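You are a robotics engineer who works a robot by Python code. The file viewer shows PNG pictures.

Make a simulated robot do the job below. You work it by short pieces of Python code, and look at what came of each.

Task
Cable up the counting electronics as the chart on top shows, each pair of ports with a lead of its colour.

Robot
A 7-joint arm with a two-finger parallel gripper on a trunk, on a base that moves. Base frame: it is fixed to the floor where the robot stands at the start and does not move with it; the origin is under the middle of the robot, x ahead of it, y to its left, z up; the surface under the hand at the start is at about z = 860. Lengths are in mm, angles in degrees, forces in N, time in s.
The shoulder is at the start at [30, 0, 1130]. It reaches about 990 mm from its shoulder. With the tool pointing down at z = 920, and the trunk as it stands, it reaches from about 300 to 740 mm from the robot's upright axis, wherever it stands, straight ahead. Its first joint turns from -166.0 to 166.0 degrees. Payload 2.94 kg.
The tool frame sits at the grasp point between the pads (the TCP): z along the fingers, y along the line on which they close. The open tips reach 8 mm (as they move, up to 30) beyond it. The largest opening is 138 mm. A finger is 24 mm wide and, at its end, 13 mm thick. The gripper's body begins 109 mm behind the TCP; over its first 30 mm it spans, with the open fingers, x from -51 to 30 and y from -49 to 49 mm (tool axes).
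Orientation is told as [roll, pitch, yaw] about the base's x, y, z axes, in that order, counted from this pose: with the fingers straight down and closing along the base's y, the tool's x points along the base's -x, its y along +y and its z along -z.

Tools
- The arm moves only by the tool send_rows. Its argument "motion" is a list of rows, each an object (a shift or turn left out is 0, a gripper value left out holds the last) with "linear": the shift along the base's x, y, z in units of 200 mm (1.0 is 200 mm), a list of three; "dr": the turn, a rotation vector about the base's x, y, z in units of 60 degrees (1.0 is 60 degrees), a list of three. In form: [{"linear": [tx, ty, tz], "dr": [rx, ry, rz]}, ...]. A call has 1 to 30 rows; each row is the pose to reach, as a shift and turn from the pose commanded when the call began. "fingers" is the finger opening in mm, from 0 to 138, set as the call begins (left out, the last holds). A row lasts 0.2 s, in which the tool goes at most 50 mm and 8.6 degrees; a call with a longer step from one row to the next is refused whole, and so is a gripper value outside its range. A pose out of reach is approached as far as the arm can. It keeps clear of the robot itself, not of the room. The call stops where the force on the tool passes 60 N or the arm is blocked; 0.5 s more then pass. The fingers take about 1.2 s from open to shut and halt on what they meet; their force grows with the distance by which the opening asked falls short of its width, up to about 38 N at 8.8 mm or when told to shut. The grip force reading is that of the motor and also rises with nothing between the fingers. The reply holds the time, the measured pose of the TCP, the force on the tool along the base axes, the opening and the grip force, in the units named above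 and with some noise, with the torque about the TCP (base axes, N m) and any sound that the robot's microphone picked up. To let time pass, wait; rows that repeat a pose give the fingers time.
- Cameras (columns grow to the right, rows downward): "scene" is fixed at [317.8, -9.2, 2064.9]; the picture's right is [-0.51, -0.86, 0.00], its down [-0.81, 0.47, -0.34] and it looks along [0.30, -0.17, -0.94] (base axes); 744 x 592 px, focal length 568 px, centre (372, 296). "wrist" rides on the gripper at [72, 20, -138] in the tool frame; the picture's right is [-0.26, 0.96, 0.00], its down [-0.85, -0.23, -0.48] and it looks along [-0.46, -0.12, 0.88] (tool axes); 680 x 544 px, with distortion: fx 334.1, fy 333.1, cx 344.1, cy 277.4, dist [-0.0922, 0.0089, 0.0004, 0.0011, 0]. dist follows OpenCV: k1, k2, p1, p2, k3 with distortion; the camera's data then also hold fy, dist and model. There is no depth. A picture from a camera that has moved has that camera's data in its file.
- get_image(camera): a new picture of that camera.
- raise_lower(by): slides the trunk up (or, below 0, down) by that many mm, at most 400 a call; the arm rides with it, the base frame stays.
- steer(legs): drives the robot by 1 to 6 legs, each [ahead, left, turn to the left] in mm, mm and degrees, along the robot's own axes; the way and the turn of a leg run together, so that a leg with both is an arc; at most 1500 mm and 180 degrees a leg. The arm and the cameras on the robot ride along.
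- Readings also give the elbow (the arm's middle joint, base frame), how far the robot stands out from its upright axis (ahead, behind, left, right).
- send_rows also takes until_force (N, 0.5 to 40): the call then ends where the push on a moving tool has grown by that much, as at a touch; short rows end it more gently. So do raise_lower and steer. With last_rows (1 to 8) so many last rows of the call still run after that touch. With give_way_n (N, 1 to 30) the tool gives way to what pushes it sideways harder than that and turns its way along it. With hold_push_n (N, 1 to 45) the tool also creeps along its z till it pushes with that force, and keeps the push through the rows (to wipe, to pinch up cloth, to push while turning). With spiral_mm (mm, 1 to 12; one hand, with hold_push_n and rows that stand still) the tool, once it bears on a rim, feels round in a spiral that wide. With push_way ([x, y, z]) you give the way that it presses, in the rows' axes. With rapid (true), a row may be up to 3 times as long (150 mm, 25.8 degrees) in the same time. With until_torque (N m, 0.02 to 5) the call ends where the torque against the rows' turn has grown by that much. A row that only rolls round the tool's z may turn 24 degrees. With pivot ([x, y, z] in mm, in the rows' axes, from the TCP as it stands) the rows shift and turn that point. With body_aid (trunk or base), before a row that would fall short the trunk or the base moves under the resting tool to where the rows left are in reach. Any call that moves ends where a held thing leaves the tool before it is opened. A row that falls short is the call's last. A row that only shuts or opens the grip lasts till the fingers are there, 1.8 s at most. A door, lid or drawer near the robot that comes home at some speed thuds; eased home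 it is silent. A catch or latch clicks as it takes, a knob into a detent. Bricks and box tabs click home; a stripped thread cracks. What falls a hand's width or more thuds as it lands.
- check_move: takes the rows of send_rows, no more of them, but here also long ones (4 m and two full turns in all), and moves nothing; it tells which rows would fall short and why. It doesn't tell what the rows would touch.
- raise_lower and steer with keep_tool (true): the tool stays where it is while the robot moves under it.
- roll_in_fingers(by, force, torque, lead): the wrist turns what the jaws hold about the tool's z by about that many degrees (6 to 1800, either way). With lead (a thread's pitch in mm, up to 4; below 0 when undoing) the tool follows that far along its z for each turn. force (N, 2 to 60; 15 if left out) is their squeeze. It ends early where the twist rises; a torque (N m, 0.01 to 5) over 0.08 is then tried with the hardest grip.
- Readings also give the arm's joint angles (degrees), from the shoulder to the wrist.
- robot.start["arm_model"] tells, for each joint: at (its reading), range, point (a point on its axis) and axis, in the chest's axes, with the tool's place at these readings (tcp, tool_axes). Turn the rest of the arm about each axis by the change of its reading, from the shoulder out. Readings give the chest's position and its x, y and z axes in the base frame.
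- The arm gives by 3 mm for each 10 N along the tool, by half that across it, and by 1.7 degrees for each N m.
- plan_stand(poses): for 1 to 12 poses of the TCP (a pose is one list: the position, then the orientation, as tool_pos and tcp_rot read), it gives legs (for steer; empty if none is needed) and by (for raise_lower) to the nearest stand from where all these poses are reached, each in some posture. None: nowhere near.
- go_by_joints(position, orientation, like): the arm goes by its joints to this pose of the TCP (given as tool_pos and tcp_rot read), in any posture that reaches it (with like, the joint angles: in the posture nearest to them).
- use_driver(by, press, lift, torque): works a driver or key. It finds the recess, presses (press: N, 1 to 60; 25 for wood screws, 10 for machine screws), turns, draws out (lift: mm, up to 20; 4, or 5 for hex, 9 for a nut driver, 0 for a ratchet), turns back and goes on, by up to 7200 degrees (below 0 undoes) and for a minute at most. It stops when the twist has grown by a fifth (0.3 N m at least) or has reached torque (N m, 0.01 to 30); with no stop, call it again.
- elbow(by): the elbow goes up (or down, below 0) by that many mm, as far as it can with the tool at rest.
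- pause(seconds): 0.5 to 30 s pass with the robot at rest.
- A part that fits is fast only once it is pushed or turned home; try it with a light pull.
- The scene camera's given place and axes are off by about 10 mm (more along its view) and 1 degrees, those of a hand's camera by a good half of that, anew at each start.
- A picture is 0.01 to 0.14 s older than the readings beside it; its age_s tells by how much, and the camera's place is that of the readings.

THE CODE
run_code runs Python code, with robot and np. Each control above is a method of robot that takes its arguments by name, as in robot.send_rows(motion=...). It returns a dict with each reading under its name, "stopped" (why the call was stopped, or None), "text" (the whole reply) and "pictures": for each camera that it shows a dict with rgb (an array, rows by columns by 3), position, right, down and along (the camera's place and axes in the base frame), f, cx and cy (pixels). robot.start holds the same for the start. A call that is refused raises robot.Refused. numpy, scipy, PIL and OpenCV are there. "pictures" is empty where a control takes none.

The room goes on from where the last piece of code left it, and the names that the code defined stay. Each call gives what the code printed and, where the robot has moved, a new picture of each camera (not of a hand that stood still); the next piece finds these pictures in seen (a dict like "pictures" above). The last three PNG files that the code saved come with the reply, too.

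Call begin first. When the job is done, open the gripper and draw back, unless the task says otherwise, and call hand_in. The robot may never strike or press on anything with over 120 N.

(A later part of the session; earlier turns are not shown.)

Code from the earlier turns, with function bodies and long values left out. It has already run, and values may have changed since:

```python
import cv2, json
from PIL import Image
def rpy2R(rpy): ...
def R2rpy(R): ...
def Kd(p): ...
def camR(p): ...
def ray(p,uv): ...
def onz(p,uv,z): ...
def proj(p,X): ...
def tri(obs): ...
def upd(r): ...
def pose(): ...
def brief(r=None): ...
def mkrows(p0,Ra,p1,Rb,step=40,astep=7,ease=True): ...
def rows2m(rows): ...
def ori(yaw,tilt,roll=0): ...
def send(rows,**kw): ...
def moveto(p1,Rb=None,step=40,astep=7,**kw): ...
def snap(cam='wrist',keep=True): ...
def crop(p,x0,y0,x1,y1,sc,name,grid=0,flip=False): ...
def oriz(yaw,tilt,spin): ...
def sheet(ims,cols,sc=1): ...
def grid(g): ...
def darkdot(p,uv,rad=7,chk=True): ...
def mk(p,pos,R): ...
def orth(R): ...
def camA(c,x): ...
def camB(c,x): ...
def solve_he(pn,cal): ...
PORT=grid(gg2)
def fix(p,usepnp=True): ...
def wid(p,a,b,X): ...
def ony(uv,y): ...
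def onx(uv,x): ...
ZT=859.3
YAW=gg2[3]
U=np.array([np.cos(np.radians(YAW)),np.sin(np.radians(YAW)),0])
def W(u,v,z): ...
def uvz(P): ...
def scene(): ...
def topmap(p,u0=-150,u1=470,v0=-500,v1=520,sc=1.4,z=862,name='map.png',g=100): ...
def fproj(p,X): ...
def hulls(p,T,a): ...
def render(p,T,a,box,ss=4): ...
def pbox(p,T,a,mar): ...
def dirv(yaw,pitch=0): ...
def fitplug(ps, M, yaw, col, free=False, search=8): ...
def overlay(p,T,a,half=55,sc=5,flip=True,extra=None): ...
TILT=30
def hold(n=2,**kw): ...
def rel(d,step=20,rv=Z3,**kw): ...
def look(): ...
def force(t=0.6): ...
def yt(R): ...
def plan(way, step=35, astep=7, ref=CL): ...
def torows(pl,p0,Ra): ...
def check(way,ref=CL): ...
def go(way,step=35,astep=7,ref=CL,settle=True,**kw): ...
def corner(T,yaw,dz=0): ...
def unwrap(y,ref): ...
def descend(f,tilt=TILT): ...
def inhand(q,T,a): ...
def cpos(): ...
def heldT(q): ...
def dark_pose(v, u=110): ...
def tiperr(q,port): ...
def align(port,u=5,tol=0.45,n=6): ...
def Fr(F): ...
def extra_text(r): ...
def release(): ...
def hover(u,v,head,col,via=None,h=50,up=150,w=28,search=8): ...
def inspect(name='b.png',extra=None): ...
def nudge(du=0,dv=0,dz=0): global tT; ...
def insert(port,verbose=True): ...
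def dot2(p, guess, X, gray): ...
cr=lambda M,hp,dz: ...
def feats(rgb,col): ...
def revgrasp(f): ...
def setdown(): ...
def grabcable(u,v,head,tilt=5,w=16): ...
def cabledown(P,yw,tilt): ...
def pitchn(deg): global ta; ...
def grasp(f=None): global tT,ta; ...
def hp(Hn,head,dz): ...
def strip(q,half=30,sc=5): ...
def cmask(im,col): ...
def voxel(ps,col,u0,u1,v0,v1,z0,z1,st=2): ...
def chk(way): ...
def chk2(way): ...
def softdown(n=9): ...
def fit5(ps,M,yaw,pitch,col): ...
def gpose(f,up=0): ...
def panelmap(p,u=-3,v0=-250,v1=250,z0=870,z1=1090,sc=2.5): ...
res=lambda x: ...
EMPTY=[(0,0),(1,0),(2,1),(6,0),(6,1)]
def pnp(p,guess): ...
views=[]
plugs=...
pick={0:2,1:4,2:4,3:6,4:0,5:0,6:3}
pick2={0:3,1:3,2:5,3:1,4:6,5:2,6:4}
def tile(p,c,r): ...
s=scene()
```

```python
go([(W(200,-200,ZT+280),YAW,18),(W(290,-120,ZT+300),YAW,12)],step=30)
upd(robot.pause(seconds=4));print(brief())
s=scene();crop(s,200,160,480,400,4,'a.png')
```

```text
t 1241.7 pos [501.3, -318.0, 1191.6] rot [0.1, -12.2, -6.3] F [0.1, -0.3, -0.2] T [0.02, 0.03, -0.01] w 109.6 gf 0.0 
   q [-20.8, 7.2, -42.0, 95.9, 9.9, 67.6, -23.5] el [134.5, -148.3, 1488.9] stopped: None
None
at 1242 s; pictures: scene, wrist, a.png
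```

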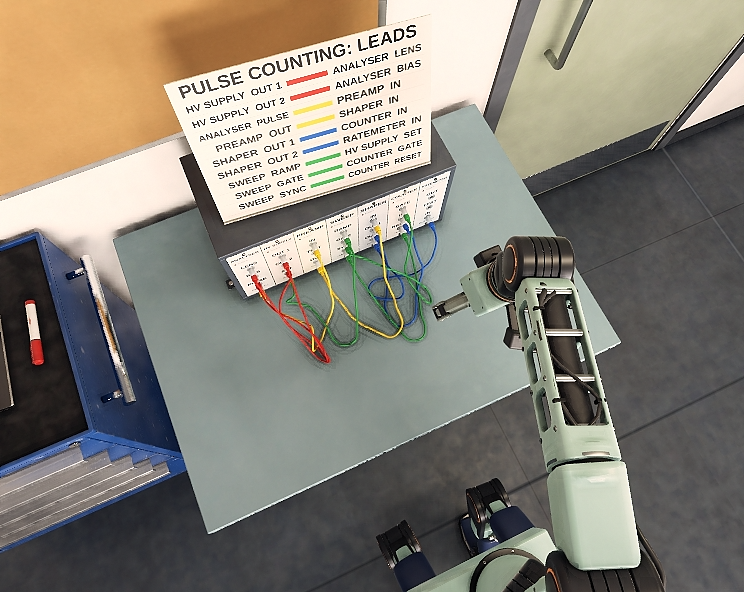

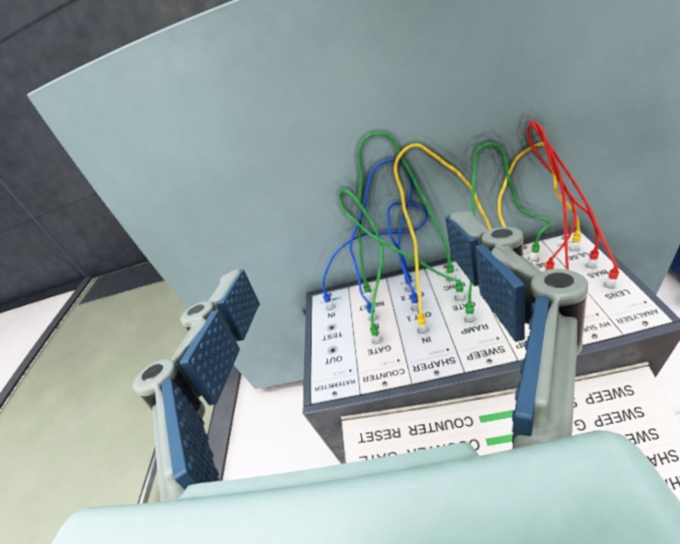

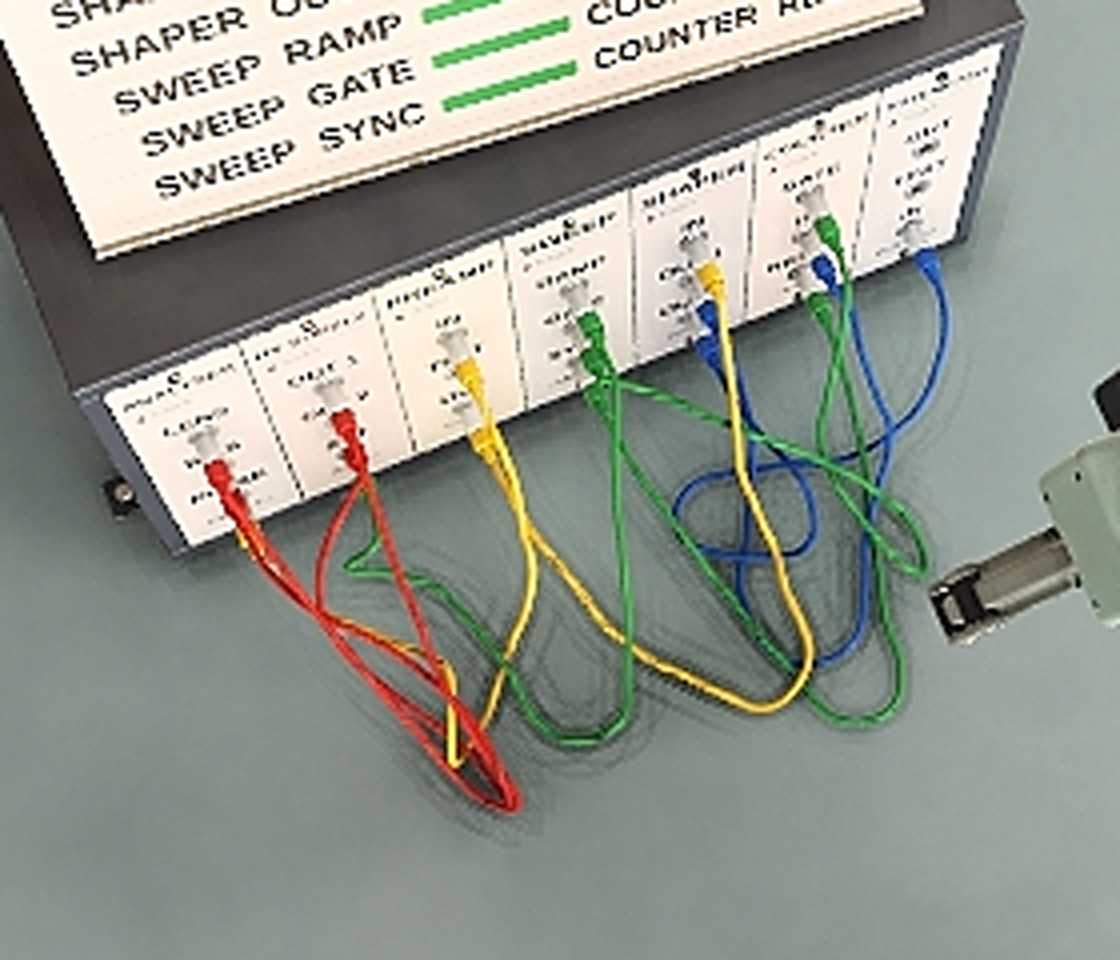

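Request:
hand_in()

```text
Handed in.
```

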